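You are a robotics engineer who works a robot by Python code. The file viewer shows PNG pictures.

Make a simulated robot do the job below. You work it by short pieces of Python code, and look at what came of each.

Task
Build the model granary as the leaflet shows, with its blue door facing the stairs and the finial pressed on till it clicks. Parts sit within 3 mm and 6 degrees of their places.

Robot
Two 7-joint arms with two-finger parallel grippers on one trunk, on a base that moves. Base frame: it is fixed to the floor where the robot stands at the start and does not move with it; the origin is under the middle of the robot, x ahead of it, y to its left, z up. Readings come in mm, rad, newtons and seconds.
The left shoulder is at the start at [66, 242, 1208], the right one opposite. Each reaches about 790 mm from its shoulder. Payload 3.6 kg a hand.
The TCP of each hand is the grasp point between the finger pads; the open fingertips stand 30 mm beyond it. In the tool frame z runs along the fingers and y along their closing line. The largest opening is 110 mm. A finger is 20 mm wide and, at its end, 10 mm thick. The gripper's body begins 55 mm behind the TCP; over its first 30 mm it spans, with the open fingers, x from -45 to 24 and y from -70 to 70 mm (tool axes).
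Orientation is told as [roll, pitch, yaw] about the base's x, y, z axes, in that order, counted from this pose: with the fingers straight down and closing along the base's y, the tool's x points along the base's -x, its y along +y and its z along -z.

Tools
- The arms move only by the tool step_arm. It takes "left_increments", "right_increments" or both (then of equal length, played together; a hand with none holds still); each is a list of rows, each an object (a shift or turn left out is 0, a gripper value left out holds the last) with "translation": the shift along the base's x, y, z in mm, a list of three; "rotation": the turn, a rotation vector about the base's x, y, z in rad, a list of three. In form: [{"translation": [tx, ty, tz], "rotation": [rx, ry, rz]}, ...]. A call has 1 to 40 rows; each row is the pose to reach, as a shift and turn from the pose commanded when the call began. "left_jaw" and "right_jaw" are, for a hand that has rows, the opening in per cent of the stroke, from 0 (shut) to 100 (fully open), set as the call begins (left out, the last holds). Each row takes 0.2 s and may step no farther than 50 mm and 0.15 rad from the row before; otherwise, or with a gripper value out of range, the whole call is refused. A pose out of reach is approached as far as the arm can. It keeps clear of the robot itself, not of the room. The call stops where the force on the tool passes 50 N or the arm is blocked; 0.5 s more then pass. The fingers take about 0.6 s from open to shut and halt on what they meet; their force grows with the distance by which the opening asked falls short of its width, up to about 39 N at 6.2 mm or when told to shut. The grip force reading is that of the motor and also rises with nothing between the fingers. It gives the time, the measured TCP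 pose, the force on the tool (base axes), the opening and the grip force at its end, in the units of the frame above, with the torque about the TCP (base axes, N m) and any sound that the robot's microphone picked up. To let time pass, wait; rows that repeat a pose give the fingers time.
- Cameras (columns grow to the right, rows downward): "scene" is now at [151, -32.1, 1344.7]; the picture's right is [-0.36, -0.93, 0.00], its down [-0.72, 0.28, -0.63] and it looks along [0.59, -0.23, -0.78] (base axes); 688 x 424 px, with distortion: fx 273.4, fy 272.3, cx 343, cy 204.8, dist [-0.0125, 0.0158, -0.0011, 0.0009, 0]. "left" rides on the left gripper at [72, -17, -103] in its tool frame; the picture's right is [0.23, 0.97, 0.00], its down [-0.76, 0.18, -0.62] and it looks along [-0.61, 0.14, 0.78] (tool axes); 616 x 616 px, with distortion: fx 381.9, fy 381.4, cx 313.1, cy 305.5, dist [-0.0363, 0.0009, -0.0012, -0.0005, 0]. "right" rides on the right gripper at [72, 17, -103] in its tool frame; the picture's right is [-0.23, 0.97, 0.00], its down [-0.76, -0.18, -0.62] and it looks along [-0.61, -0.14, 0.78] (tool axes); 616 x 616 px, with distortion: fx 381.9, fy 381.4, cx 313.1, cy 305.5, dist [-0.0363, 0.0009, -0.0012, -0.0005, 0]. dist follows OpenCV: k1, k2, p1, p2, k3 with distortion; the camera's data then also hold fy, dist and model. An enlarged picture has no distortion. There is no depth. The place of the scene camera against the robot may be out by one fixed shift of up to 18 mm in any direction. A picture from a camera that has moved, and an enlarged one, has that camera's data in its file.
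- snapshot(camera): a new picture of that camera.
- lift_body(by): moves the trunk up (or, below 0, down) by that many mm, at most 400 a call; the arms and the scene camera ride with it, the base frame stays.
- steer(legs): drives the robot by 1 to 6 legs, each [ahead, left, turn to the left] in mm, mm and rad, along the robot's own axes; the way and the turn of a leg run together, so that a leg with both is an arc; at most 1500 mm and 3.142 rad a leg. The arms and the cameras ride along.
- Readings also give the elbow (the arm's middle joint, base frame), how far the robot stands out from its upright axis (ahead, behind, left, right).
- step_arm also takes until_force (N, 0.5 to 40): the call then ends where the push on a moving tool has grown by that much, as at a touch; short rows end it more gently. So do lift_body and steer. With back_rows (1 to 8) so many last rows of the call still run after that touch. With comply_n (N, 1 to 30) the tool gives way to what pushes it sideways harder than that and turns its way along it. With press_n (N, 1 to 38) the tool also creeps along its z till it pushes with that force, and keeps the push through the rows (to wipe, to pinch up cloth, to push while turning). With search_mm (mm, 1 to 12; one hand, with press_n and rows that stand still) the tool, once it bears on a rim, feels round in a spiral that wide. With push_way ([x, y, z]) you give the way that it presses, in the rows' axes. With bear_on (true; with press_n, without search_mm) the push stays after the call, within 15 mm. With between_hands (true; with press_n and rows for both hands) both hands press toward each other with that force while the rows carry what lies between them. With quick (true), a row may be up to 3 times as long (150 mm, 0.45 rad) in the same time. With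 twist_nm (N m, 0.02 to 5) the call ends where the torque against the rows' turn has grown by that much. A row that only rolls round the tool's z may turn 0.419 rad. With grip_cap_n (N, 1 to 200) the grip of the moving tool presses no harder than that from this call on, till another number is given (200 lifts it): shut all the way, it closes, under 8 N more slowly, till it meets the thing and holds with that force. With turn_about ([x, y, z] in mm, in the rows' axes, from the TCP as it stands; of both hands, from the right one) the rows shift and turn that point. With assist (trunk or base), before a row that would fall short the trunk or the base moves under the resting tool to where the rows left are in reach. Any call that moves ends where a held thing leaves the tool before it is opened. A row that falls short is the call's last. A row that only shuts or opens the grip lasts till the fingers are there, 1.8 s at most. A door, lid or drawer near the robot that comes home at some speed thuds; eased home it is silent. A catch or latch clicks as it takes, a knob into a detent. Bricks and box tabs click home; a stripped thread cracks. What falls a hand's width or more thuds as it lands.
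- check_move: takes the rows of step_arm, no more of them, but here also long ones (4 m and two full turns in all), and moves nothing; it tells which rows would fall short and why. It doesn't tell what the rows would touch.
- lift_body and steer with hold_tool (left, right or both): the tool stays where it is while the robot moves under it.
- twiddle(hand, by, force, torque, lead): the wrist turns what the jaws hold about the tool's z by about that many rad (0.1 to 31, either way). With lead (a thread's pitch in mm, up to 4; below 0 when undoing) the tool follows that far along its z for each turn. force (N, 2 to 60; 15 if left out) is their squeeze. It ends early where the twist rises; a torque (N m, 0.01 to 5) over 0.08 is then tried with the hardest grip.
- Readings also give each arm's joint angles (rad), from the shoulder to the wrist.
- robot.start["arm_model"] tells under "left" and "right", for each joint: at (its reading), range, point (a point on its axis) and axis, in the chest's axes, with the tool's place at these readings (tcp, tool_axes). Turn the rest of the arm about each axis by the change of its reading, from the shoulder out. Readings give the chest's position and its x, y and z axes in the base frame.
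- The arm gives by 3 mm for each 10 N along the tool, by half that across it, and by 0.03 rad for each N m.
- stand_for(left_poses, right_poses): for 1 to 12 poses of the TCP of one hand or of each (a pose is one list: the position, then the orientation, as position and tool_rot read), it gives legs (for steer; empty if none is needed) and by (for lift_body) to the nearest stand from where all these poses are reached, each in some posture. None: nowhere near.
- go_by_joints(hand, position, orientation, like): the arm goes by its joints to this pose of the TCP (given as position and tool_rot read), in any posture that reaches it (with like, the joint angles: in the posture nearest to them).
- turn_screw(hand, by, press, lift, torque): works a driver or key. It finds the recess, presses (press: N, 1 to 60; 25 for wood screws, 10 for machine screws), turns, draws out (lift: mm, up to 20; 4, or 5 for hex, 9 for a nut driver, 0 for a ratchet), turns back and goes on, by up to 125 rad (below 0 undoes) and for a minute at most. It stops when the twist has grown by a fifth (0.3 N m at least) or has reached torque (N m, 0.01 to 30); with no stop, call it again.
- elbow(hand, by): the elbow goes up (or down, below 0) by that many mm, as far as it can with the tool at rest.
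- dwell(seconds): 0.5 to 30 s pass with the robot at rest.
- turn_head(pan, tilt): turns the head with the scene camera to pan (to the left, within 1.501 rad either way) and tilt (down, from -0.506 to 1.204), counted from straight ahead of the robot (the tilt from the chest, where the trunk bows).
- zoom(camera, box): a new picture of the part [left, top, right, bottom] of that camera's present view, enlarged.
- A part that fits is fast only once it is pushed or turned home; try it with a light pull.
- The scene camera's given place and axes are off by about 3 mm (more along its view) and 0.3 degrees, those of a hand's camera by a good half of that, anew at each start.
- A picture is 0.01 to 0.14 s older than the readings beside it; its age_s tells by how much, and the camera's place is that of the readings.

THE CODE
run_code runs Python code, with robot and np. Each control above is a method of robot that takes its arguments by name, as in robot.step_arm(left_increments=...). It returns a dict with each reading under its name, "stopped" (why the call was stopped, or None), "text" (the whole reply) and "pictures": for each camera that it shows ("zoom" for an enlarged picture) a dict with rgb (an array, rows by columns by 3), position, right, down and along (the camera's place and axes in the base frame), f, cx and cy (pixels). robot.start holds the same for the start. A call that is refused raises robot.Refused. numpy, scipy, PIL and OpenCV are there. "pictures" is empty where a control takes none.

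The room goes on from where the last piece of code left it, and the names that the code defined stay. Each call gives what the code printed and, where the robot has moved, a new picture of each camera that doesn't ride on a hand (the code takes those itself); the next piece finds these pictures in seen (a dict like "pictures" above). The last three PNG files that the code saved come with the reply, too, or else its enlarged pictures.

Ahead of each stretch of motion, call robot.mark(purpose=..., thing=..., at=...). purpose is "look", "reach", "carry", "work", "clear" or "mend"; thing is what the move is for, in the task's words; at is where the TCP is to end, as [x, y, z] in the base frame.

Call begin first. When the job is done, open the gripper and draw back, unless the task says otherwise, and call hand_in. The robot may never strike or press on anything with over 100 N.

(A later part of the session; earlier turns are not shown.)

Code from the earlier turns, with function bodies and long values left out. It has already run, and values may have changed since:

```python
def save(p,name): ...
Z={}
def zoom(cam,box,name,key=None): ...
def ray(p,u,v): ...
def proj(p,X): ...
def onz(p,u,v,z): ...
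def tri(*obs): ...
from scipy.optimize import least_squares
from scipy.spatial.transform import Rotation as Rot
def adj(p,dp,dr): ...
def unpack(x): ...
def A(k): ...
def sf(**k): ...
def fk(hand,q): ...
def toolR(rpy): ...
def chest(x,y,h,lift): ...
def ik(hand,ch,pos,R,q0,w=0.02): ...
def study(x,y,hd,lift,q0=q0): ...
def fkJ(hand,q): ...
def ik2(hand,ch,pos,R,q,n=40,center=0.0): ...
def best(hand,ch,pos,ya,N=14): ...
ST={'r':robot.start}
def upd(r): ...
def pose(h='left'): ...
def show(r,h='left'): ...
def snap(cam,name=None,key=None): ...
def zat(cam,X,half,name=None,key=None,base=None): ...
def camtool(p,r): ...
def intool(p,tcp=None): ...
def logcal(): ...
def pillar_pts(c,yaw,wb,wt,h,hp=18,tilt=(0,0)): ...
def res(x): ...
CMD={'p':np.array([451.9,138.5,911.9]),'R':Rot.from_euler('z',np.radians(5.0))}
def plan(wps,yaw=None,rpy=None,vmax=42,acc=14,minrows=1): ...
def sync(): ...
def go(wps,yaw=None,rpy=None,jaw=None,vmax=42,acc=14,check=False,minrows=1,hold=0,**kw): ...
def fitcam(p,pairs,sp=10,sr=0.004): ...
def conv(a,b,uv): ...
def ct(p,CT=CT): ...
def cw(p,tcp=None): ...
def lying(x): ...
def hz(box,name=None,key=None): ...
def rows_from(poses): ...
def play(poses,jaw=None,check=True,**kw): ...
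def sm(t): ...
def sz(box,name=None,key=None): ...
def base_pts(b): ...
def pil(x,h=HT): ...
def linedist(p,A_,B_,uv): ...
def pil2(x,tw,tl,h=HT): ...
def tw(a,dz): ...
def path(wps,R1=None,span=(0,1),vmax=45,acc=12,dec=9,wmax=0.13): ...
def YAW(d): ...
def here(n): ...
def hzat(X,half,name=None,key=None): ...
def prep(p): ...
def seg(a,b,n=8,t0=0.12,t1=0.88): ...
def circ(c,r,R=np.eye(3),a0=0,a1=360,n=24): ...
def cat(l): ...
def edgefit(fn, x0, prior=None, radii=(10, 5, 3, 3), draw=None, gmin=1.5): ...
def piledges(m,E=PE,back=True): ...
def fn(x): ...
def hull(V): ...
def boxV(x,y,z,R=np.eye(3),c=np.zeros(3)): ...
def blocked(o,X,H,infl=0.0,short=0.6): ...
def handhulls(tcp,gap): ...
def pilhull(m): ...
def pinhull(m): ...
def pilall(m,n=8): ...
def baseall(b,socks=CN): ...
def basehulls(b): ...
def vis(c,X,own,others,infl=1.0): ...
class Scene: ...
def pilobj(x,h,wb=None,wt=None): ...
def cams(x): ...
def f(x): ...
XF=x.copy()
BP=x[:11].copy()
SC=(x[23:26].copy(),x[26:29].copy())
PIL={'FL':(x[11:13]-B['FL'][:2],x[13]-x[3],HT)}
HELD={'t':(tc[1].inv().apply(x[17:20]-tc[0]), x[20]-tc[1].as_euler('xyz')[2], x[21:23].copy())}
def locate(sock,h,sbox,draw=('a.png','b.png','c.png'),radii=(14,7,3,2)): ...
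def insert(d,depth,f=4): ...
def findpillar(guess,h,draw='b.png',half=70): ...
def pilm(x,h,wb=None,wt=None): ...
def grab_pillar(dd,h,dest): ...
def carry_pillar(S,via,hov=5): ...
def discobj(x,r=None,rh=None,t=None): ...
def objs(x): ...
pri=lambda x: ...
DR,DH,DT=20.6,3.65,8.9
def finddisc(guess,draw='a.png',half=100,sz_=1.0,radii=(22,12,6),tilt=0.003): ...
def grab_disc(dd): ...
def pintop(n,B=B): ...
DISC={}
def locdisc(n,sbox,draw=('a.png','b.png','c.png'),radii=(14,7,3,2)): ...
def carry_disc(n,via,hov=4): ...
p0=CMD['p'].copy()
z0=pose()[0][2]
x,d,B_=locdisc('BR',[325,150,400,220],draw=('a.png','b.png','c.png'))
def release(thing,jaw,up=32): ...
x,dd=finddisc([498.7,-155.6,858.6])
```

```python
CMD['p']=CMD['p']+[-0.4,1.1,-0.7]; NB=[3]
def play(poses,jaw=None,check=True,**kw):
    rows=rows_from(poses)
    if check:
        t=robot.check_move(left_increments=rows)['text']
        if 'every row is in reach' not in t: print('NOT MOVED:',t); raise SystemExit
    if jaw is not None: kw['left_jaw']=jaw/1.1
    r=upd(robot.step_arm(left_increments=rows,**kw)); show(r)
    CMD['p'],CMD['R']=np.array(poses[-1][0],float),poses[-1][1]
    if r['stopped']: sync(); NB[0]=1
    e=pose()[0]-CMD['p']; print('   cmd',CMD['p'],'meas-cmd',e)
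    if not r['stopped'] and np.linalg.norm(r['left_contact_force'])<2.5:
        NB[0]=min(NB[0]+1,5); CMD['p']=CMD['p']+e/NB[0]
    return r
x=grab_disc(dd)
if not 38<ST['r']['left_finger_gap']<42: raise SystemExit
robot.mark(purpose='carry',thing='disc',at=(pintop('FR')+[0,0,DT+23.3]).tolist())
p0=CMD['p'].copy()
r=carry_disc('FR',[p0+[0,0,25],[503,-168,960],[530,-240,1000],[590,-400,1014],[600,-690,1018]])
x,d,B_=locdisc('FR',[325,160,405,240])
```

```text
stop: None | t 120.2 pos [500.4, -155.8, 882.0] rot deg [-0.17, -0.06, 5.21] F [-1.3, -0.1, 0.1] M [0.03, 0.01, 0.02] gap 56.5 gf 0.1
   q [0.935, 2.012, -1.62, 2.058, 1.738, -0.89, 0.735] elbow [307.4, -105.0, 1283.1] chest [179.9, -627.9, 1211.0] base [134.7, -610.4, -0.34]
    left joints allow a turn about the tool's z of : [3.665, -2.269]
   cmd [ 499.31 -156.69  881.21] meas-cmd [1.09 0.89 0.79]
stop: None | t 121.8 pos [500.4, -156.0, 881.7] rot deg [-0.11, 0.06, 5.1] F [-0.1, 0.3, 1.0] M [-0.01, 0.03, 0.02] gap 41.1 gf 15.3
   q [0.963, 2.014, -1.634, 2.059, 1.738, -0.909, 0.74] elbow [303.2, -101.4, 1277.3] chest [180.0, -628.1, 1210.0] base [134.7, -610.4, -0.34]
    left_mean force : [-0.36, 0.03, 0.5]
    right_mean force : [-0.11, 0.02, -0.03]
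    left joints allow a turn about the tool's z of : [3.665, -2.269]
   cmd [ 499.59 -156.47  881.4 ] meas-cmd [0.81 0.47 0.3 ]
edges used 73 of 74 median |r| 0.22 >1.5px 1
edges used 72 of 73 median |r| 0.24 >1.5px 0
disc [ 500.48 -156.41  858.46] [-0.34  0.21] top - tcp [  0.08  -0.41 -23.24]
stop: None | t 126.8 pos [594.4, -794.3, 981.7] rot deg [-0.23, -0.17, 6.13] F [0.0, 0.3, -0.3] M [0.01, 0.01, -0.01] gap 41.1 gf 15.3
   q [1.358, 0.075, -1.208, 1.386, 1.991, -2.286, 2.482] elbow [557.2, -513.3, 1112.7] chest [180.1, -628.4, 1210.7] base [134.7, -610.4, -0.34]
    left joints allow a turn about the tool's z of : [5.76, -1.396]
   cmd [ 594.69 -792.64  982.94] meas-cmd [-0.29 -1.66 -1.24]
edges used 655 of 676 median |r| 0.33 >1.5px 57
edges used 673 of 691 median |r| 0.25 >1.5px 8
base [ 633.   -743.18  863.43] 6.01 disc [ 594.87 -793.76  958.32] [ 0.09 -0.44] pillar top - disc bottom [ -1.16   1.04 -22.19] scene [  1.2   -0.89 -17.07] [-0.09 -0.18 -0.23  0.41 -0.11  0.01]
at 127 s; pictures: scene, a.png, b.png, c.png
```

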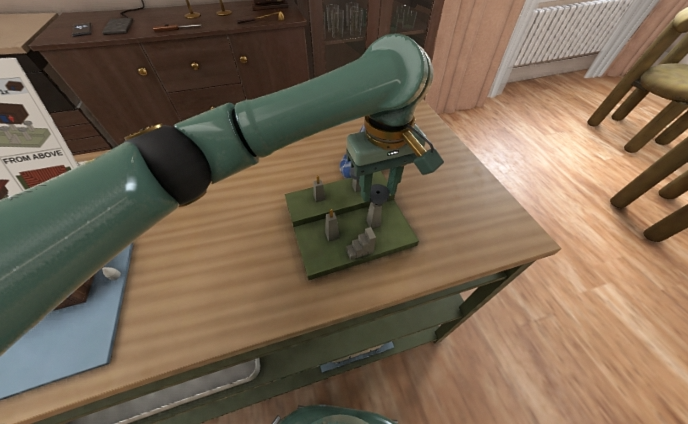

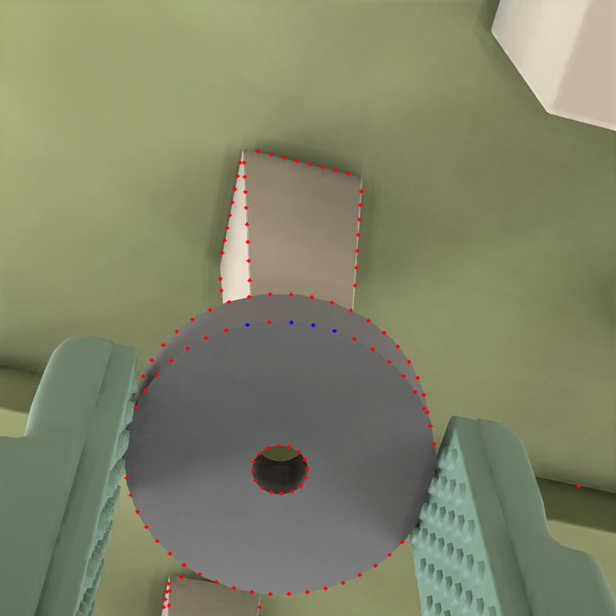

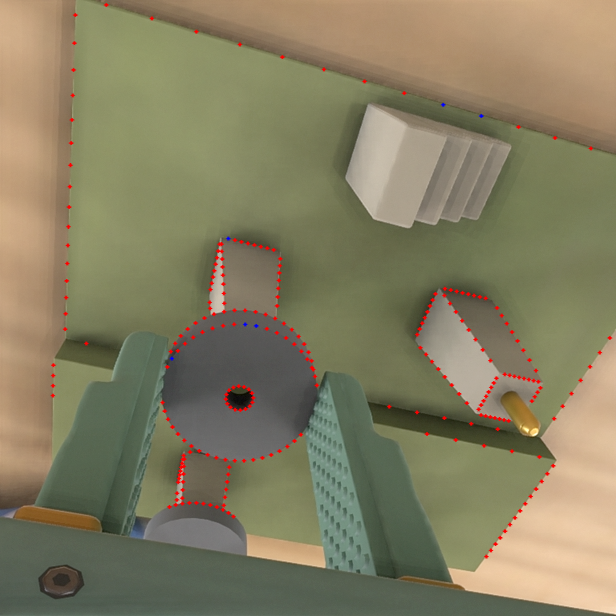

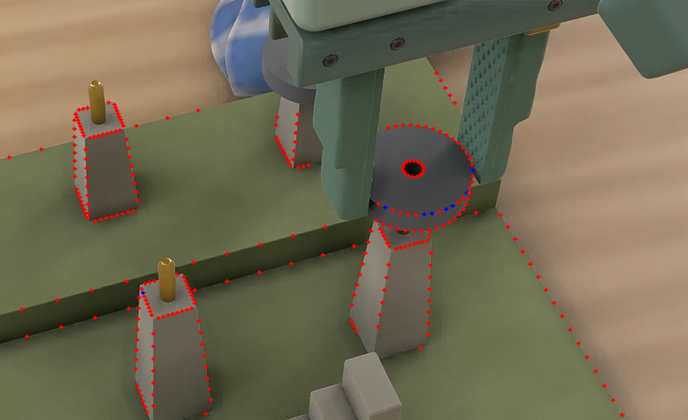

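```python
def insert(d,depth,f=4):
    p0=CMD['p'].copy(); zs=([0.3] if np.hypot(d[0],d[1])>0.9 else [])+list(np.arange(2.0,depth-1,3.5))+[depth,depth+1.2,depth+2.4,depth+3.4]
    r=play([(p0+[d[0],d[1],-z],CMD['R']) for z in zs],check=False,until_force=f); return r
z0=pose()[0][2]
r=insert([-1.1,1.3],22.2,f=3); print('sank',z0-pose()[0][2])
x,d,B_=locdisc('FR',[325,160,405,240],draw=('a.png','b.png','c.png'))
```

```text
stop: stopped in row 11 (left hand): the force on the tool changed by as much as was asked; the commanded pose now lies on the row's line, as far along as the tool got | t 129.5 pos [593.2, -792.9, 959.8] rot deg [-0.23, -0.17, 6.13] F [0.2, 0.6, 1.0] M [0.04, 0.02, -0.02] gap 41.1 gf 14.6
   q [1.3, 0.073, -1.194, 1.384, 1.922, -2.271, 2.452] elbow [553.2, -509.8, 1093.4] chest [180.5, -628.3, 1209.8] base [134.7, -610.4, -0.34]
    left joints allow a turn about the tool's z of : [5.585, -0.698]
    stopped in row 11 (left hand) : the force on the tool changed by as much as was asked; the commanded pose now lies on the row's line, as far along as the tool got
   cmd [ 593.2 -792.9  959.8] meas-cmd [0. 0. 0.]
sank 21.90000000000009
edges used 528 of 550 median |r| 0.25 >1.5px 45
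edges used 528 of 554 median |r| 0.23 >1.5px 8
base [ 633.14 -743.14  863.57] 6.08 disc [ 593.74 -792.3   936.55] [ 0.06 -0.38] pillar top - disc bottom [ 0.16 -0.42 -0.28] scene [  1.17  -0.99 -16.72] [-0.08 -0.17 -0.22  0.44 -0.15  0.01]
at 129 s; pictures: scene, a.png, b.png, c.png
```

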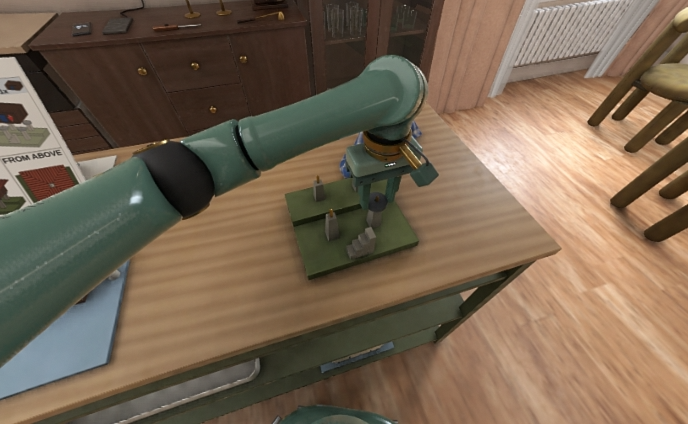

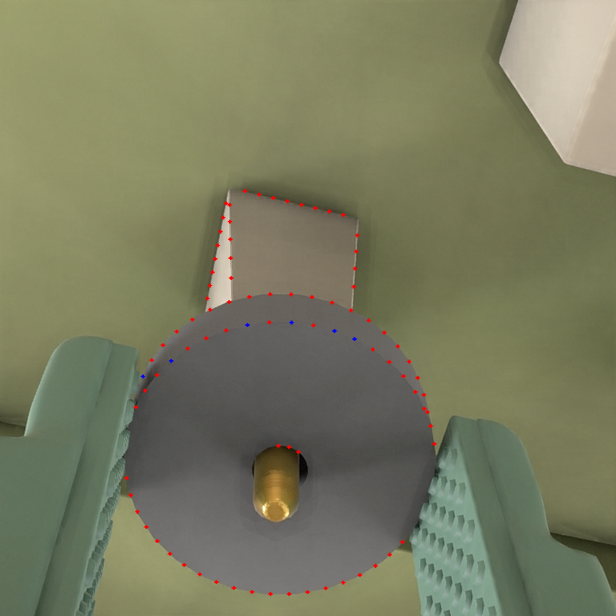

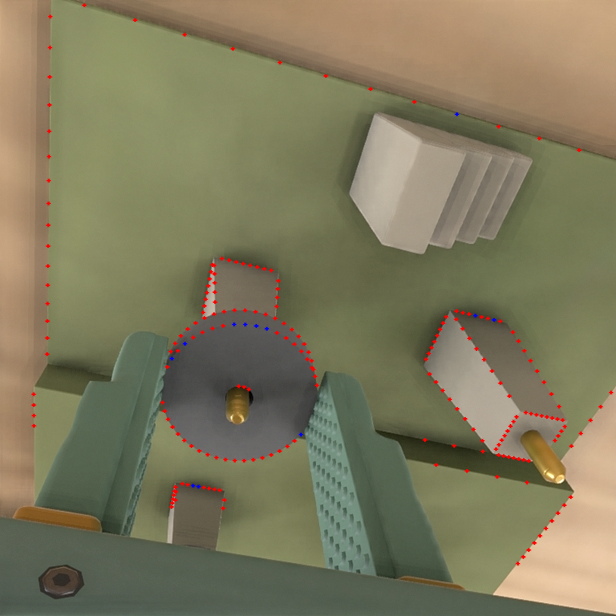

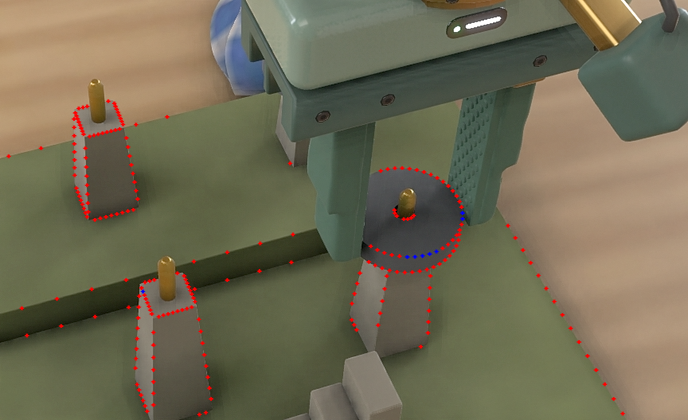

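```python
DISC['FR']=-d[:2]
r=release('disc',57,up=55)
robot.mark(purpose='reach',thing='disc',at=[549.5,160,881])
r=upd(robot.steer(legs=[[-26.7,109.5,0]])); show(r); sync(); NB[0]=1
r=play(path([[618,-500,1018],[622,-290,1018],[595,-30,1012],[560,125,975],[550,158,940],[549.3,160,918]],YAW(5),acc=14))
x,dd=finddisc([549.4,160.3,858.6])
```

```text
stop: None | t 131.4 pos [595.2, -791.4, 1015.7] rot deg [-0.23, -0.17, 6.13] F [0.1, 0.1, -0.2] M [-0.02, 0.01, -0.03] gap 57.0 gf 0.0
   q [1.45, 0.089, -1.227, 1.408, 2.114, -2.32, 2.539] elbow [565.8, -510.9, 1139.0] chest [180.7, -628.4, 1209.8] base [134.7, -610.4, -0.34]
    left joints allow a turn about the tool's z of : [5.76, -1.222]
   cmd [ 593.2 -792.9 1014.8] meas-cmd [2.  1.5 0.9]
stop: None | t 133.0 pos [605.0, -676.9, 1014.8] rot deg [-0.34, 0.06, 6.02] F [-0.2, 0.1, 0.2] M [-0.01, 0.04, 0.0] gap 57.0 gf 0.1
   q [1.447, 0.091, -1.225, 1.412, 2.112, -2.316, 2.539] elbow [581.5, -397.3, 1137.2] chest [192.3, -513.2, 1210.2] base [150.2, -496.0, -0.341]
stop: None | t 137.9 pos [550.1, 157.7, 917.5] rot deg [0.06, 0.11, 5.1] F [0.0, 1.2, -0.8] M [0.0, 0.02, 0.0] gap 57.0 gf 0.1
   q [1.21, 1.897, -1.735, 1.196, 2.332, -1.25, -0.044] elbow [334.3, 14.4, 1238.2] chest [192.6, -514.3, 1210.6] base [150.2, -496.4, -0.341]
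    left joints allow a turn about the tool's z of : [3.142, -3.316]
   cmd [549.3 160.  918. ] meas-cmd [ 0.8 -2.3 -0.5]
edges used 85 of 86 median |r| 0.22 >1.5px 4
edges used 84 of 86 median |r| 0.24 >1.5px 1
disc [548.71 160.19 858.4 ] [-0.03  0.04] top - tcp [ -1.39   2.49 -59.1 ]
at 138 s; pictures: scene, a.png
```

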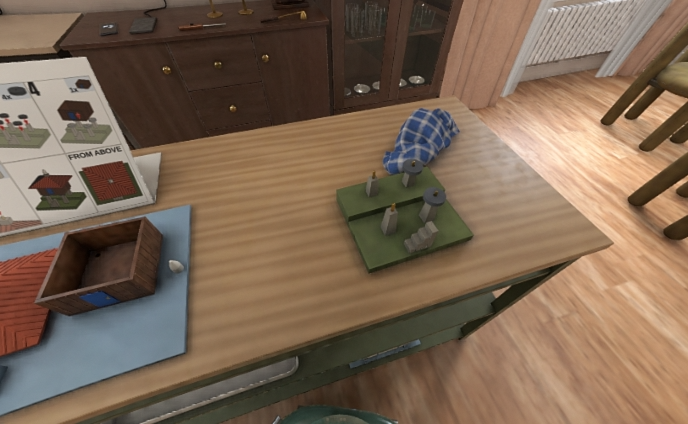

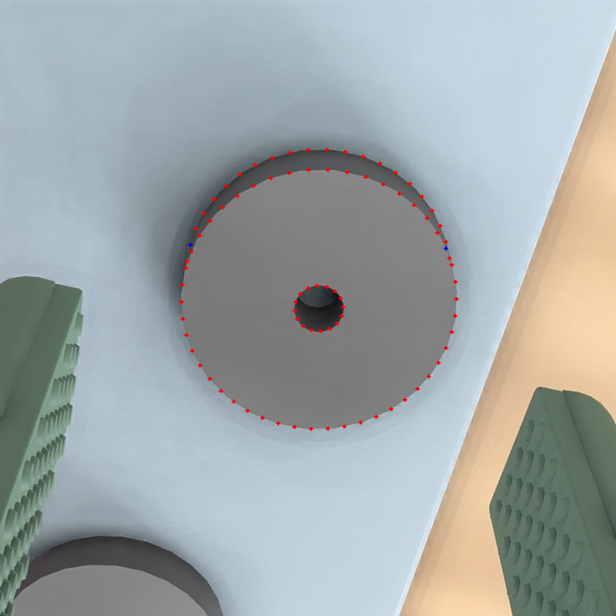

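```python
sz([25,205,200,325],None,'S40box'); Z['S40box']['SC']=SC
def sboxat(X,half=36):
    u,v=proj(adj(snap('scene'),*SC),X); return [int(u-half*1.2),int(v-half),int(u+half*1.2),int(v+half)]
x=grab_disc(dd)
if not 38<ST['r']['left_finger_gap']<42: raise SystemExit
robot.mark(purpose='carry',thing='disc',at=(pintop('BL')+[0,0,DT+23.3]).tolist())
p0=CMD['p'].copy()
r=carry_disc('BL',[p0+[0,0,25],[556,145,960],[580,60,1003],[625,-290,1014],[662,-600,1014]])
SB=sboxat([640,-720,915],42)
x,d,B_=locdisc('BL',SB)
```

```text
stop: None | t 140.0 pos [548.4, 161.6, 881.2] rot deg [0.06, 0.11, 5.1] F [-0.1, 2.2, -0.3] M [0.0, -0.01, -0.04] gap 57.0 gf 0.1
   q [1.223, 1.824, -1.869, 1.121, 2.384, -1.136, -0.138] elbow [350.8, 16.5, 1223.6] chest [192.7, -514.4, 1210.6] base [150.2, -496.4, -0.341]
    left joints allow a turn about the tool's z of : [2.967, -3.316]
   cmd [548.31 161.34 880.95] meas-cmd [0.09 0.26 0.25]
stop: None | t 141.7 pos [548.4, 163.5, 882.1] rot deg [0.06, 0.23, 5.1] F [-0.4, -0.5, -0.3] M [-0.03, 0.03, 0.02] gap 40.8 gf 18.7
   q [1.223, 1.82, -1.869, 1.114, 2.388, -1.14, -0.14] elbow [352.3, 12.7, 1221.8] chest [192.6, -514.4, 1210.6] base [150.2, -496.4, -0.341]
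    left_mean force : [-0.22, 0.11, 0.1]
    right_mean force : [-0.05, -0.07, -0.03]
    left joints allow a turn about the tool's z of : [2.967, -3.316]
   cmd [548.34 161.43 881.03] meas-cmd [0.06 2.07 1.07]
edges used 73 of 74 median |r| 0.23 >1.5px 1
edges used 73 of 73 median |r| 0.23 >1.5px 0
disc [547.97 163.09 859.71] [-0.01  0.35] top - tcp [ -0.43  -0.41 -22.39]
stop: None | t 147.8 pos [674.2, -692.7, 981.7] rot deg [0.11, -0.23, 6.02] F [-0.9, -0.3, -1.1] M [-0.01, 0.0, -0.03] gap 40.8 gf 19.3
   q [1.391, -0.037, -1.1, 1.005, 1.838, -2.232, 2.159] elbow [561.5, -431.0, 1122.6] chest [193.4, -515.0, 1210.2] base [150.2, -496.4, -0.341]
    left joints allow a turn about the tool's z of : [5.236, -0.873]
   cmd [ 673.51 -694.58  982.09] meas-cmd [ 0.69  1.88 -0.39]
edges used 798 of 836 median |r| 0.33 >1.5px 67
edges used 822 of 848 median |r| 0.26 >1.5px 16
base [ 632.81 -739.64  863.93] 5.96 disc [ 673.94 -692.07  958.75] [ 0.51 -0.41] pillar top - disc bottom [ -1.82   0.72 -22.11] scene [  0.47   1.1  -16.52] [ 0.04 -0.27 -0.33  0.37  0.09  0.07]
at 148 s; pictures: scene, a.png, b.png, c.png
```

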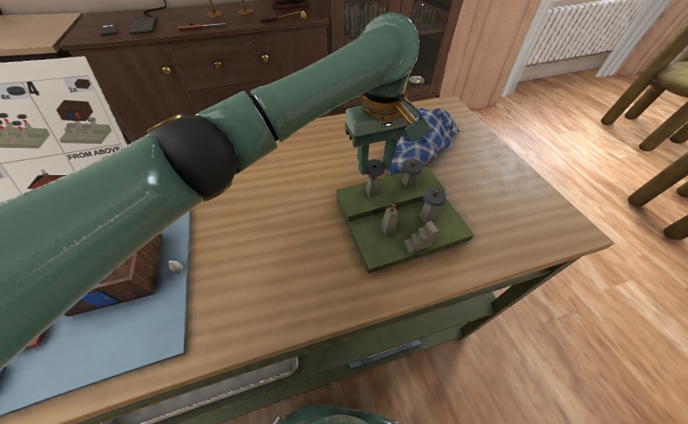

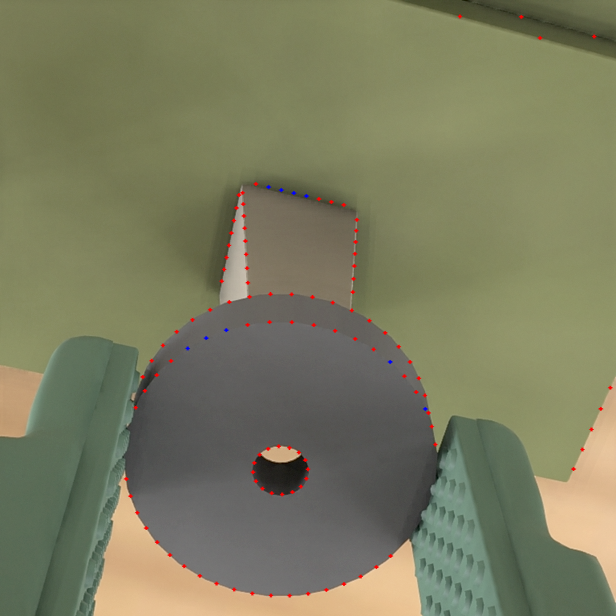

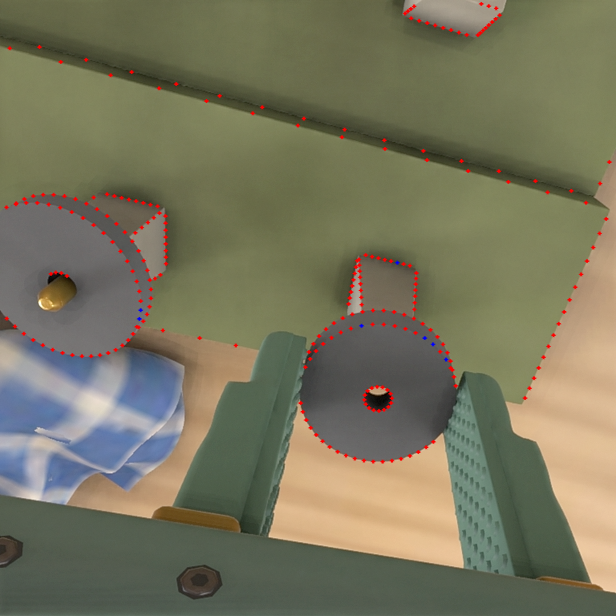

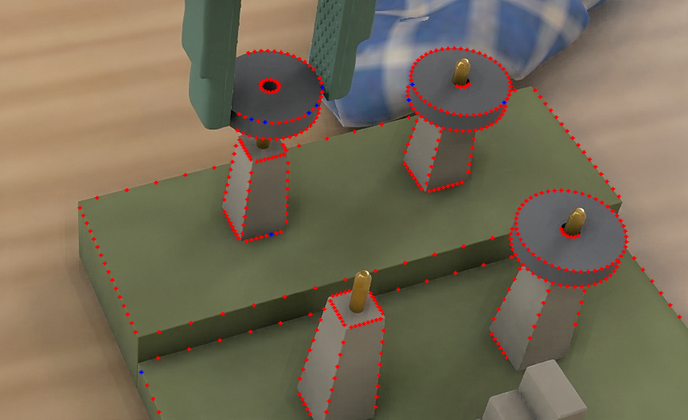

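```python
import inspect
BN=np.r_[633,-739.8,863.7,np.radians(6.0)]; B=base_pts(np.r_[BN,BP[4:]]); SC=(x[9:12].copy(),x[12:15].copy())
def pintop(n,B_=None): return (B_ or B)[n]+np.r_[PIL[n][0],PIL[n][2]]
def locdisc(n,sbox,draw=('a.png','b.png','c.png'),radii=(14,7,3,2)):
    tc=pose(); hh=handhulls(tc,ST['r']['left_finger_gap'])
    pa=hz([215,90,425,300]); pb=hz([150,0,560,380] if n[1]=='R' else [60,0,470,380]); ps=sz(sbox)
    ca,cb=cw(pa,tc),cw(pb,tc)
    def objs(x):
        b=np.r_[x[:4],BP[4:]]; B=base_pts(b)
        return [(*baseall(b,[]),lambda:basehulls(b)),discobj(x[4:9])]+[pilobj(np.r_[B[k]+np.r_[o,0],b[3]+dy,0,0],hh_) for k,(o,dy,hh_) in PIL.items()]+[discobj(np.r_[pintop(k,B)+np.r_[o,DT],0,0]) for k,o in DISC.items()]
    idx=list(range(2+len(PIL)+len(DISC)))
    def cams(x): return [(pa,adj(ca,np.zeros(3),x[15:18]),hh,idx),(pb,adj(cb,np.zeros(3),x[15:18]),hh,idx),(ps,adj(ps,x[9:12],x[12:15]),hh,idx)]
    t=HELD['d']; x0=np.r_[BN,tc[0]+tc[1].apply(t[0]),t[1],SC[0],SC[1],XF[29:32]]
    pri=lambda x:(x-x0)/np.r_[3,3,2,.01,2,2,1.5,.02,.02,2,2,2,.003,.003,.003,.002,.002,.002]
    sc=Scene(objs,cams,x0); x=edgefit(sc,x0,pri,radii=radii[:2]); sc.setvis(x); x=edgefit(sc,x,pri,radii=radii[2:],draw=draw)
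    B2=base_pts(np.r_[x[:4],BP[4:]]); d=pintop(n,B2)-(x[4:7]-[0,0,DT])
    print('base',x[:3],round(np.degrees(x[3]),2),'disc',x[4:7],np.degrees(x[7:9]),'pillar top - disc bottom',d,'scene',x[9:12],np.degrees(x[12:]))
    return x,d,B2
z0=pose()[0][2]
r=insert([-1.6,0.8],22.1,f=3); print('sank',z0-pose()[0][2])
x,d,B_=locdisc('BL',SB)
```

```text
stop: stopped in row 11 (left hand): the force on the tool changed by as much as was asked; the commanded pose now lies on the row's line, as far along as the tool got | t 150.7 pos [672.2, -694.5, 958.7] rot deg [0.11, -0.23, 6.02] F [0.2, -1.1, 2.1] M [-0.02, 0.0, -0.04] gap 40.8 gf 19.0
   q [1.349, -0.035, -1.108, 1.007, 1.778, -2.18, 2.122] elbow [559.7, -430.5, 1112.2] chest [193.2, -515.0, 1210.2] base [150.2, -496.4, -0.341]
    left joints allow a turn about the tool's z of : [5.061, -0.873]
    stopped in row 11 (left hand) : the force on the tool changed by as much as was asked; the commanded pose now lies on the row's line, as far along as the tool got
   cmd [ 672.2 -694.5  958.7] meas-cmd [0. 0. 0.]
sank 23.0
edges used 718 of 743 median |r| 0.38 >1.5px 68
edges used 712 of 743 median |r| 0.26 >1.5px 24
base [ 632.55 -741.92  862.76] 5.88 disc [ 671.33 -693.57  935.59] [ 0.6  -0.06] pillar top - disc bottom [ 0.59 -0.12 -0.13] scene [  0.65  -0.58 -18.36] [ 0.02 -0.3  -0.43  0.54  0.35  0.03]
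at 151 s; pictures: scene, a.png, b.png, c.png
```

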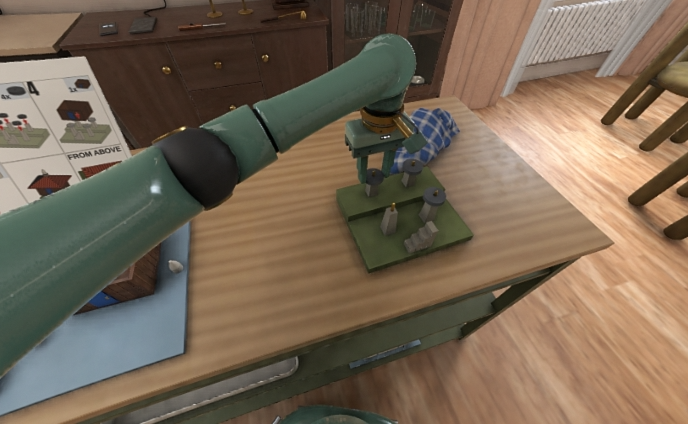

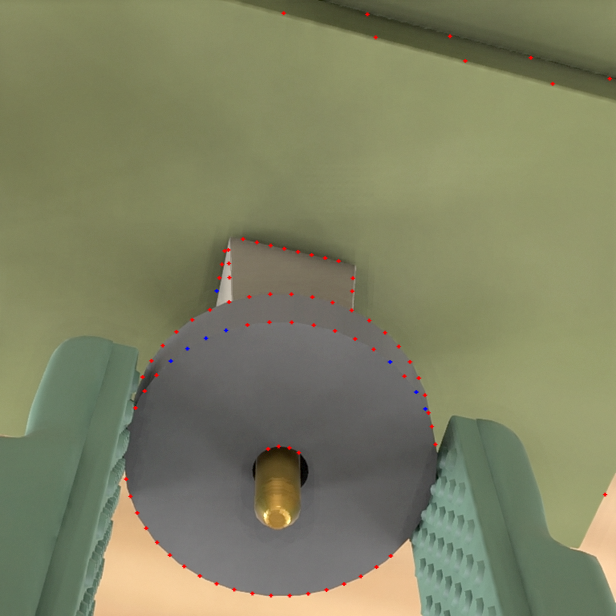

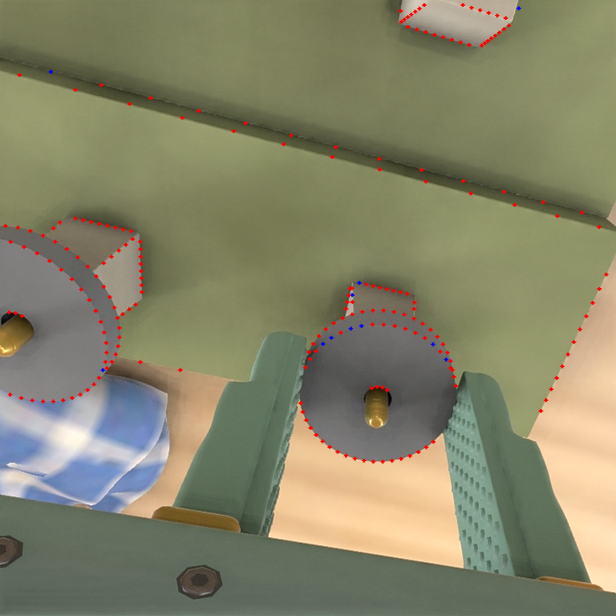

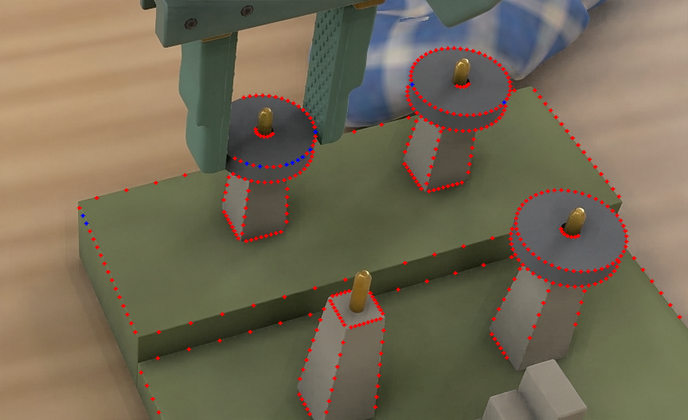

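```python
DISC['BL']=-d[:2]; BN=np.r_[632.7,-740.9,863.3,np.radians(5.95)]; B=base_pts(np.r_[BN,BP[4:]])
r=release('disc',52)
robot.mark(purpose='reach',thing='disc',at=[626.5,145.3,881])
r=play(path([[665,-640,1008],[640,-290,1012],[628,30,1008],[626,128,965],[626.3,144,935],[626.3,145.5,918]],YAW(6),acc=14))
x,dd=finddisc([626.4,145.2,858.6])
```

```text
stop: None | t 152.6 pos [671.2, -692.6, 990.8] rot deg [0.11, -0.11, 6.02] F [0.5, 0.3, 0.2] M [0.01, 0.0, -0.02] gap 51.7 gf 0.1
   q [1.407, -0.03, -1.107, 1.026, 1.874, -2.253, 2.19] elbow [561.1, -430.2, 1129.4] chest [193.4, -515.1, 1210.2] base [150.2, -496.4, -0.341]
    left joints allow a turn about the tool's z of : [5.236, -0.873]
   cmd [ 672.2 -694.5  990.7] meas-cmd [-1.   1.9  0.1]
stop: None | t 158.1 pos [628.0, 143.8, 918.1] rot deg [0.11, -0.11, 6.02] F [-0.4, 0.8, -0.2] M [0.01, -0.02, 0.02] gap 51.7 gf 0.2
   q [0.897, 1.677, -1.361, 0.948, 2.391, -1.361, 0.024] elbow [400.5, 1.6, 1213.4] chest [193.4, -514.6, 1209.8] base [150.2, -496.4, -0.341]
    left joints allow a turn about the tool's z of : [2.967, -2.967]
   cmd [626.3 145.5 918. ] meas-cmd [ 1.7 -1.7  0.1]
edges used 86 of 86 median |r| 0.17 >1.5px 4
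edges used 84 of 86 median |r| 0.24 >1.5px 0
disc [626.78 143.43 858.64] [-0.01  0.  ] top - tcp [ -1.22  -0.37 -59.46]
at 158 s; pictures: scene, a.png
```

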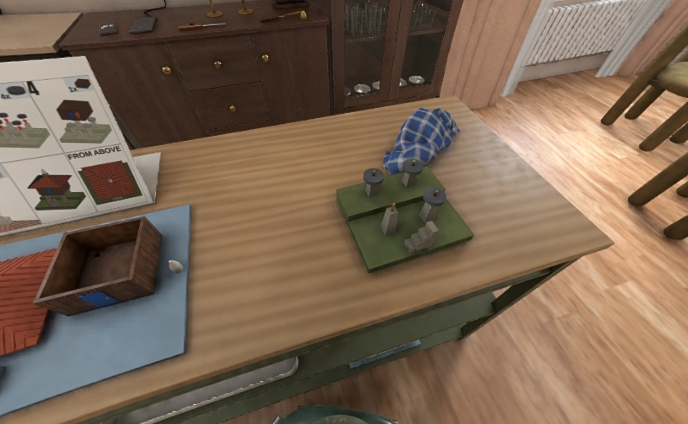

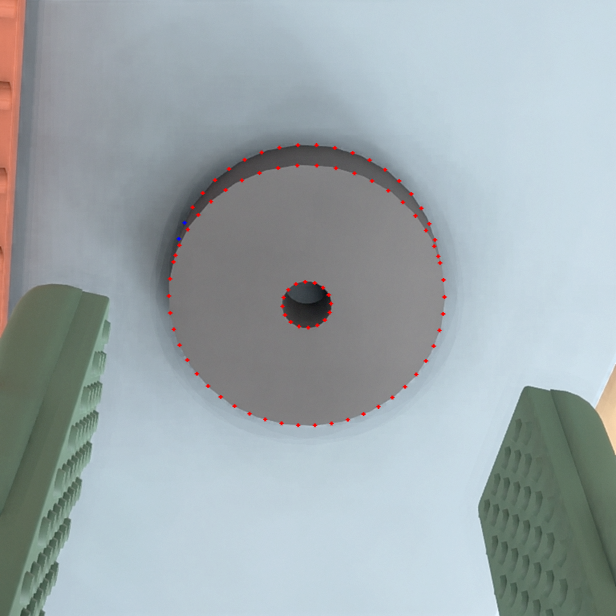

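```python
x=grab_disc(dd)
if not 38<ST['r']['left_finger_gap']<42: raise SystemExit
robot.mark(purpose='carry',thing='disc',at=(pintop('FL')+[0,0,DT+23.3]).tolist())
p0=CMD['p'].copy()
r=carry_disc('FL',[p0+[0,0,28],[627,132,962],[630,50,1005],[625,-290,1014],[592,-600,1014]])
SB=sboxat([620,-730,915],45)
x,d,B_=locdisc('FL',SB)
```

```text
stop: None | t 160.0 pos [625.8, 147.0, 880.1] rot deg [0.0, -0.11, 6.02] F [-0.6, 0.0, -0.9] M [0.01, -0.01, 0.0] gap 51.7 gf 0.1
   q [0.853, 1.609, -1.426, 0.88, 2.438, -1.262, -0.059] elbow [412.8, -6.4, 1196.8] chest [193.6, -514.6, 1209.8] base [150.2, -496.4, -0.341]
    left joints allow a turn about the tool's z of : [2.967, -2.967]
   cmd [625.65 144.57 880.88] meas-cmd [ 0.15  2.43 -0.78]
stop: None | t 161.4 pos [625.9, 146.6, 880.5] rot deg [-0.11, 0.17, 6.19] F [-0.4, 0.6, 0.9] M [-0.01, 0.02, -0.01] gap 39.6 gf 19.0
   q [0.853, 1.609, -1.422, 0.88, 2.436, -1.265, -0.054] elbow [412.8, -6.4, 1196.8] chest [193.5, -514.6, 1209.8] base [150.2, -496.4, -0.341]
    left_mean force : [0.09, -0.19, 0.11]
    right_mean force : [0.06, -0.06, 0.14]
    left joints allow a turn about the tool's z of : [2.967, -2.967]
   cmd [625.69 145.17 880.68] meas-cmd [ 0.21  1.43 -0.18]
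edges used 70 of 70 median |r| 0.23 >1.5px 1
edges used 70 of 70 median |r| 0.24 >1.5px 0
disc [626.28 146.21 857.85] [-0.16  0.24] top - tcp [  0.38  -0.39 -22.65]
stop: None | t 167.1 pos [581.6, -701.9, 983.8] rot deg [0.06, 0.0, 6.02] F [0.6, -0.1, -0.5] M [0.0, 0.0, 0.0] gap 39.6 gf 18.5
   q [1.382, 0.009, -1.244, 1.37, 2.005, -2.271, 2.536] elbow [561.4, -418.5, 1118.6] chest [193.6, -515.3, 1209.0] base [150.2, -496.4, -0.341]
    left joints allow a turn about the tool's z of : [5.76, -0.524]
   cmd [ 582.51 -701.05  982.65] meas-cmd [-0.91 -0.85  1.15]
edges used 700 of 718 median |r| 0.33 >1.5px 48
edges used 695 of 711 median |r| 0.25 >1.5px 14
base [ 632.85 -741.34  863.82] 5.91 disc [ 582.43 -701.3   961.11] [ 0.23 -0.34] pillar top - disc bottom [  0.71  -0.49 -24.59] scene [  0.6   -0.14 -17.53] [ 0.01 -0.32 -0.4   0.36 -0.15  0.03]
at 167 s; pictures: scene, a.png, b.png, c.png
```

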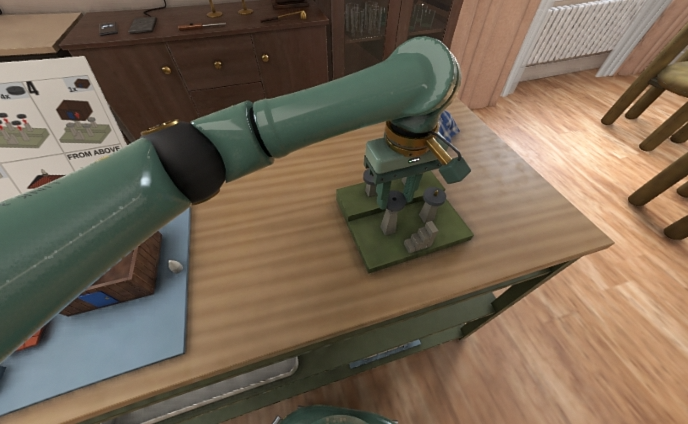

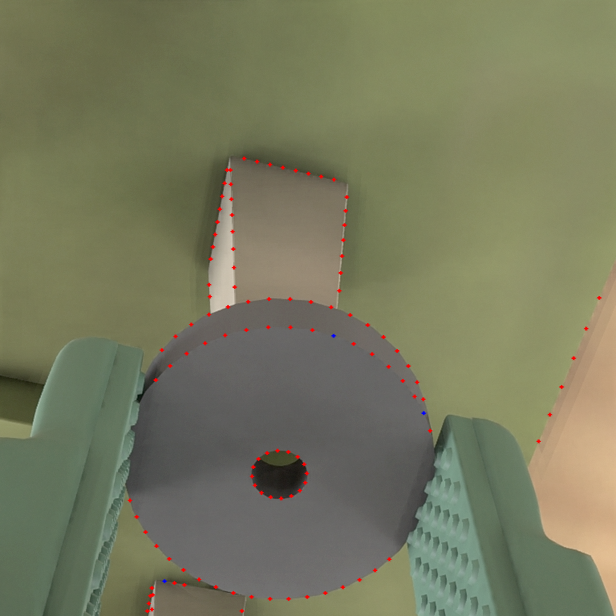

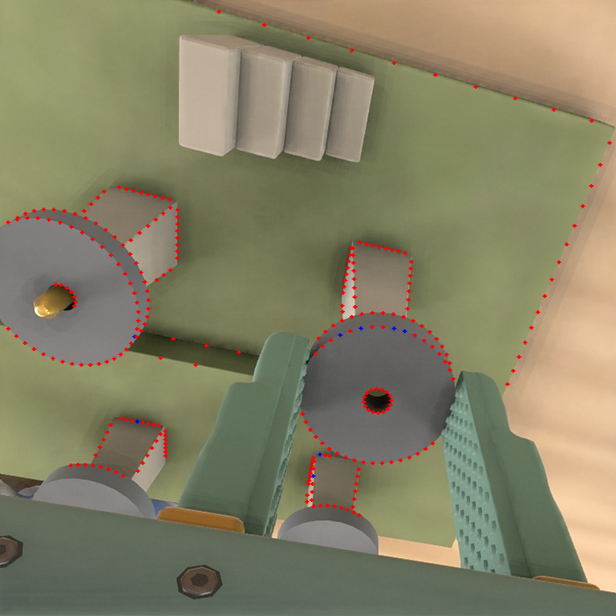

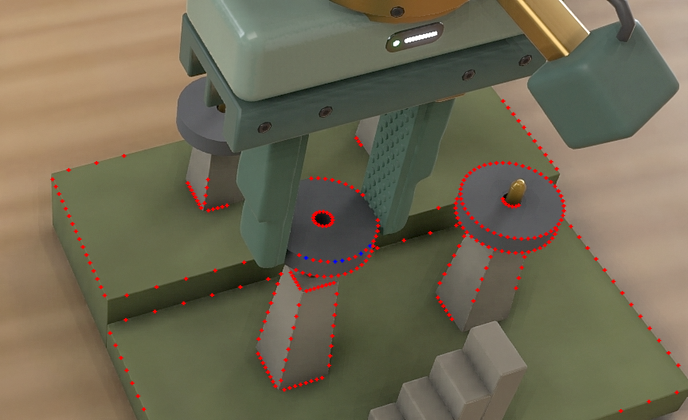

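```python
z0=pose()[0][2]
r=insert([0.65,-0.3],24.5,f=3); print('sank',z0-pose()[0][2])
x,d,B_=locdisc('FL',SB,draw=('a.png','b.png','c.png'))
save(Z['S40box'],'a.png')
```

```text
stop: stopped in row 10 (left hand): the force on the tool changed by as much as was asked; the commanded pose now lies on the row's line, as far along as the tool got | t 169.6 pos [584.7, -704.1, 958.4] rot deg [0.06, 0.11, 6.02] F [0.8, 0.2, 1.7] M [0.01, -0.04, 0.0] gap 39.6 gf 18.4
   q [1.328, 0.005, -1.248, 1.349, 1.923, -2.225, 2.482] elbow [562.7, -419.1, 1101.7] chest [193.4, -515.1, 1209.0] base [150.2, -496.4, -0.341]
    left joints allow a turn about the tool's z of : [5.585, -1.222]
    stopped in row 10 (left hand) : the force on the tool changed by as much as was asked; the commanded pose now lies on the row's line, as far along as the tool got
   cmd [ 584.7 -704.1  958.4] meas-cmd [0. 0. 0.]
sank 25.399999999999977
edges used 515 of 554 median |r| 0.35 >1.5px 45
edges used 500 of 542 median |r| 0.25 >1.5px 10
base [ 634.53 -742.43  862.98] 5.81 disc [ 585.48 -703.2   935.86] [ 0.46 -0.27] pillar top - disc bottom [-0.6   0.4  -0.17] scene [  2.57  -1.23 -18.44] [ 0.04 -0.32 -0.45  0.5  -0.16  0.05]
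at 170 s; pictures: scene, b.png, c.png, a.png
```

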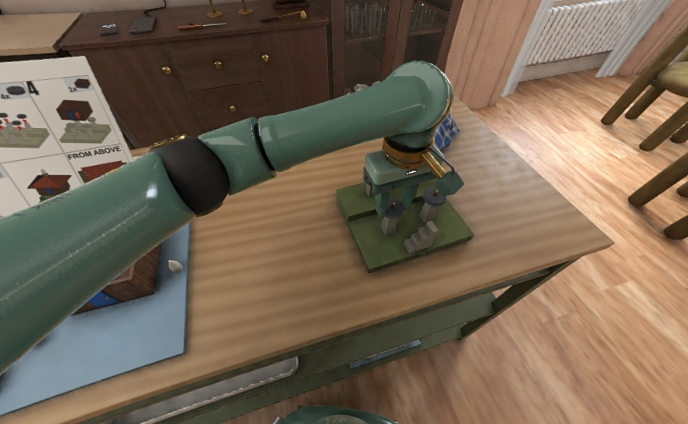

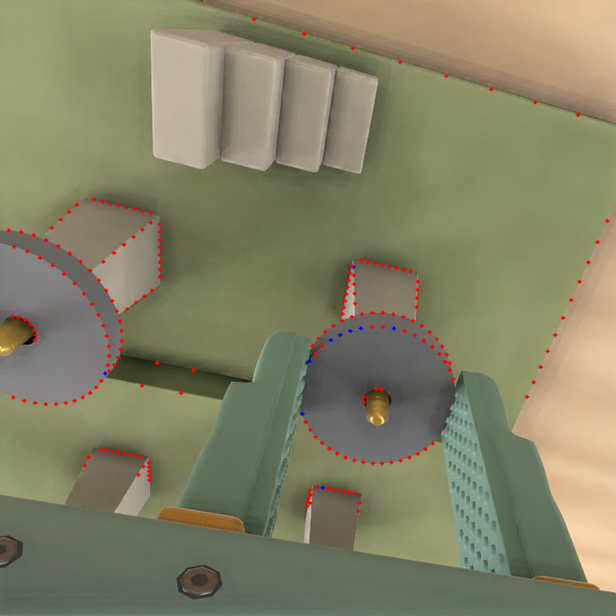

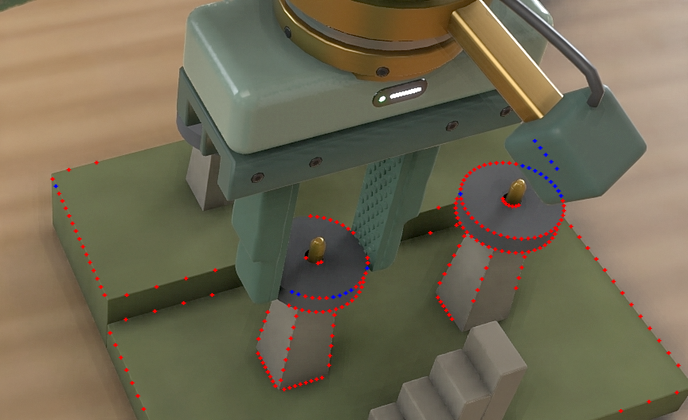

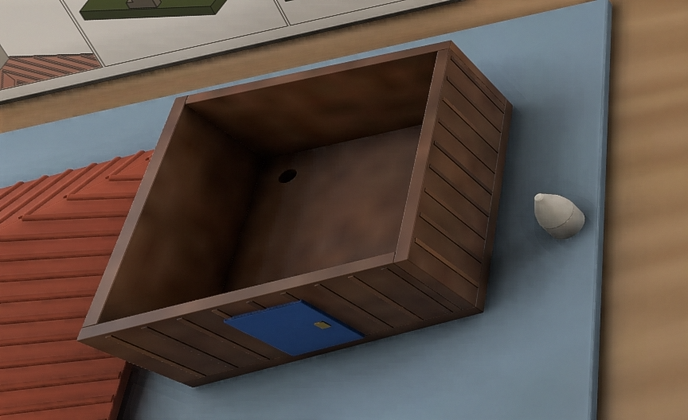

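```python
DISC['FL']=-d[:2]
def boxm(x,dims):
    wx,wy,h,t,fl,hs,hr=dims
    R=Rot.from_rotvec([x[4],x[5],0]).as_matrix()@Rot.from_euler('z',x[3]).as_matrix(); c=np.array(x[:3]); o={'R':R,'c':c}
    for n,(sx,sy) in {'FR':(-1,-1),'FL':(-1,1),'BL':(1,1),'BR':(1,-1)}.items():
        o['b'+n]=c+R@[sx*wx/2,sy*wy/2,0]; o['t'+n]=c+R@[sx*wx/2,sy*wy/2,h]; o['i'+n]=c+R@[sx*(wx/2-t),sy*(wy/2-t),h]
        o['f'+n]=c+R@[sx*(wx/2-t),sy*(wy/2-t),fl]; o['h'+n]=c+R@[sx*hs/2,sy*hs/2,fl]; o['u'+n]=c+R@[sx*hs/2,sy*hs/2,0]
    return o
o1=dict(tFL=(78,339),tFR=(408,261),tBR=(452,41),tBL=(176,97),bFR=(482,312),bFL=(192,387),bBR=(512,105),iFL=(96,325),iFR=(397,252),iBR=(438,52),iBL=(186,104),hBL=(287,176))
o2=dict(tFR=(444,170),tFL=(237,232),tBL=(160,100),tBR=(350,46),bFR=(437,245),bFL=(245,311),hBR=(334,141))
o3=dict(tFR=(145,256),tBL=(471,567),bFR=(213,216),bFL=(499,265))
o4=dict(bFR=(102,504))
lb=cw(Z['L_box'],(np.array(robot.start['left_position']),Rot.from_euler('xyz',robot.start['left_tool_rot'])))
def f(x):
    m=boxm(np.r_[x[:4],0,0],np.r_[x[4:10],4]); r=[]
    for c,o in[(adj(Z['S40box'],x[10:13],x[13:16]),o1),(adj(Z['S_box'],x[16:19],x[19:22]),o2),(adj(lb,x[22:25],x[25:28]),o3),(adj(cw(Z['L30']),x[28:31],np.zeros(3)),o4)]:
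        for n,uv in o.items(): r+=list(proj(c,m[n])-uv)
    return np.r_[r,(x[2]-850)/0.5,(x[9]-89)/0.3,(x[10:13]-[1,-.5,-17])/1.5,x[13:16]/.005,(x[16:19]-[1,-1,-16])/2,x[19:22]/.005,x[22:25]/1,x[25:28]/.003,x[28:31]/1]
s=least_squares(f,np.r_[612,-183,850,0.08,131,131,66,6.5,8,89,1,-.5,-17,0,0,0,1,-1,-16,np.zeros(12)],x_scale='jac'); x=s.x
print(x[:3],np.degrees(x[3]),x[4:10],s.fun.round(1)); BX=np.r_[x[:4],0,0]; BD=np.r_[x[4:10],4.2]
m=boxm(BX,BD); W=(m['tFL']+m['tBL']+m['iFL']+m['iBL'])/4; print('left wall top middle',W)
```

```text
[ 613.3  -184.62  849.95] 3.6285173592843454 [130.28 130.46  64.42   5.46   7.41  88.98] [-0.6  1.1 -0.9 -1.2 -0.6 -0.1  0.6  0.9  0.3  0.3  0.1 -0.3  0.2  0.5  0.7 -0.4 -0.7  0.2  0.8 -0.9 -0.8  0.   0.8 -0.3  0.5 -1.5 -0.7  3.7  0.6 -1.1 -0.   0.1 -0.5
 -0.4 -0.4 -0.3  0.7 -0.6  0.4 -0.3 -0.6 -0.3  0.1  0.5 -0.1 -0.2 -0.1  0.1 -0.1 -0.1  0.4  0.7  0.7 -0.5 -0.6  0.3 -1.2  0.5  0.  -1.2 -0.5 -0.  -0.1 -0.2 -0.6  0.1
  0.3 -0.3  0.5 -0.5  0.4]
left wall top middle [ 609.35 -122.25  914.37]
at 170 s; pictures: none, as the robot has not moved
```

```python
r=release('disc',54)
robot.mark(purpose='reach',thing='box with the blue door',at=[609.4,-122.2,903])
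r=play(path([[590,-650,1008],[615,-400,1010],[612,-190,1000],[609.5,-128,978],[609.4,-122.3,962]],YAW(3.6),acc=14),jaw=22)
hz([0,0,440,380],'a.png','L50')
hz([230,30,400,200],'b.png','L50b')
sz([330,145,480,280],'c.png','S50');
```

```text
stop: None | t 171.3 pos [583.4, -702.5, 990.1] rot deg [0.06, 0.11, 6.02] F [0.2, 0.3, -0.8] M [-0.02, 0.0, -0.04] gap 54.7 gf 0.2
   q [1.41, 0.014, -1.26, 1.372, 2.032, -2.258, 2.538] elbow [567.8, -418.7, 1127.0] chest [193.5, -515.2, 1209.0] base [150.2, -496.4, -0.341]
    left joints allow a turn about the tool's z of : [5.76, -1.222]
   cmd [ 584.7 -704.1  990.4] meas-cmd [-1.3  1.6 -0.3]
stop: None | t 175.2 pos [608.5, -122.0, 962.6] rot deg [-0.11, 0.0, 3.44] F [0.3, -0.2, -0.7] M [0.0, -0.01, -0.02] gap 21.3 gf 0.0
   q [0.867, 1.834, -1.084, 2.037, 2.009, -1.41, 1.056] elbow [368.7, 6.3, 1258.2] chest [192.0, -514.0, 1210.1] base [150.2, -496.4, -0.341]
    left joints allow a turn about the tool's z of : [4.014, -1.92]
   cmd [ 609.4 -122.3  962. ] meas-cmd [-0.9  0.3  0.6]
at 175 s; pictures: scene, a.png, b.png, c.png
```

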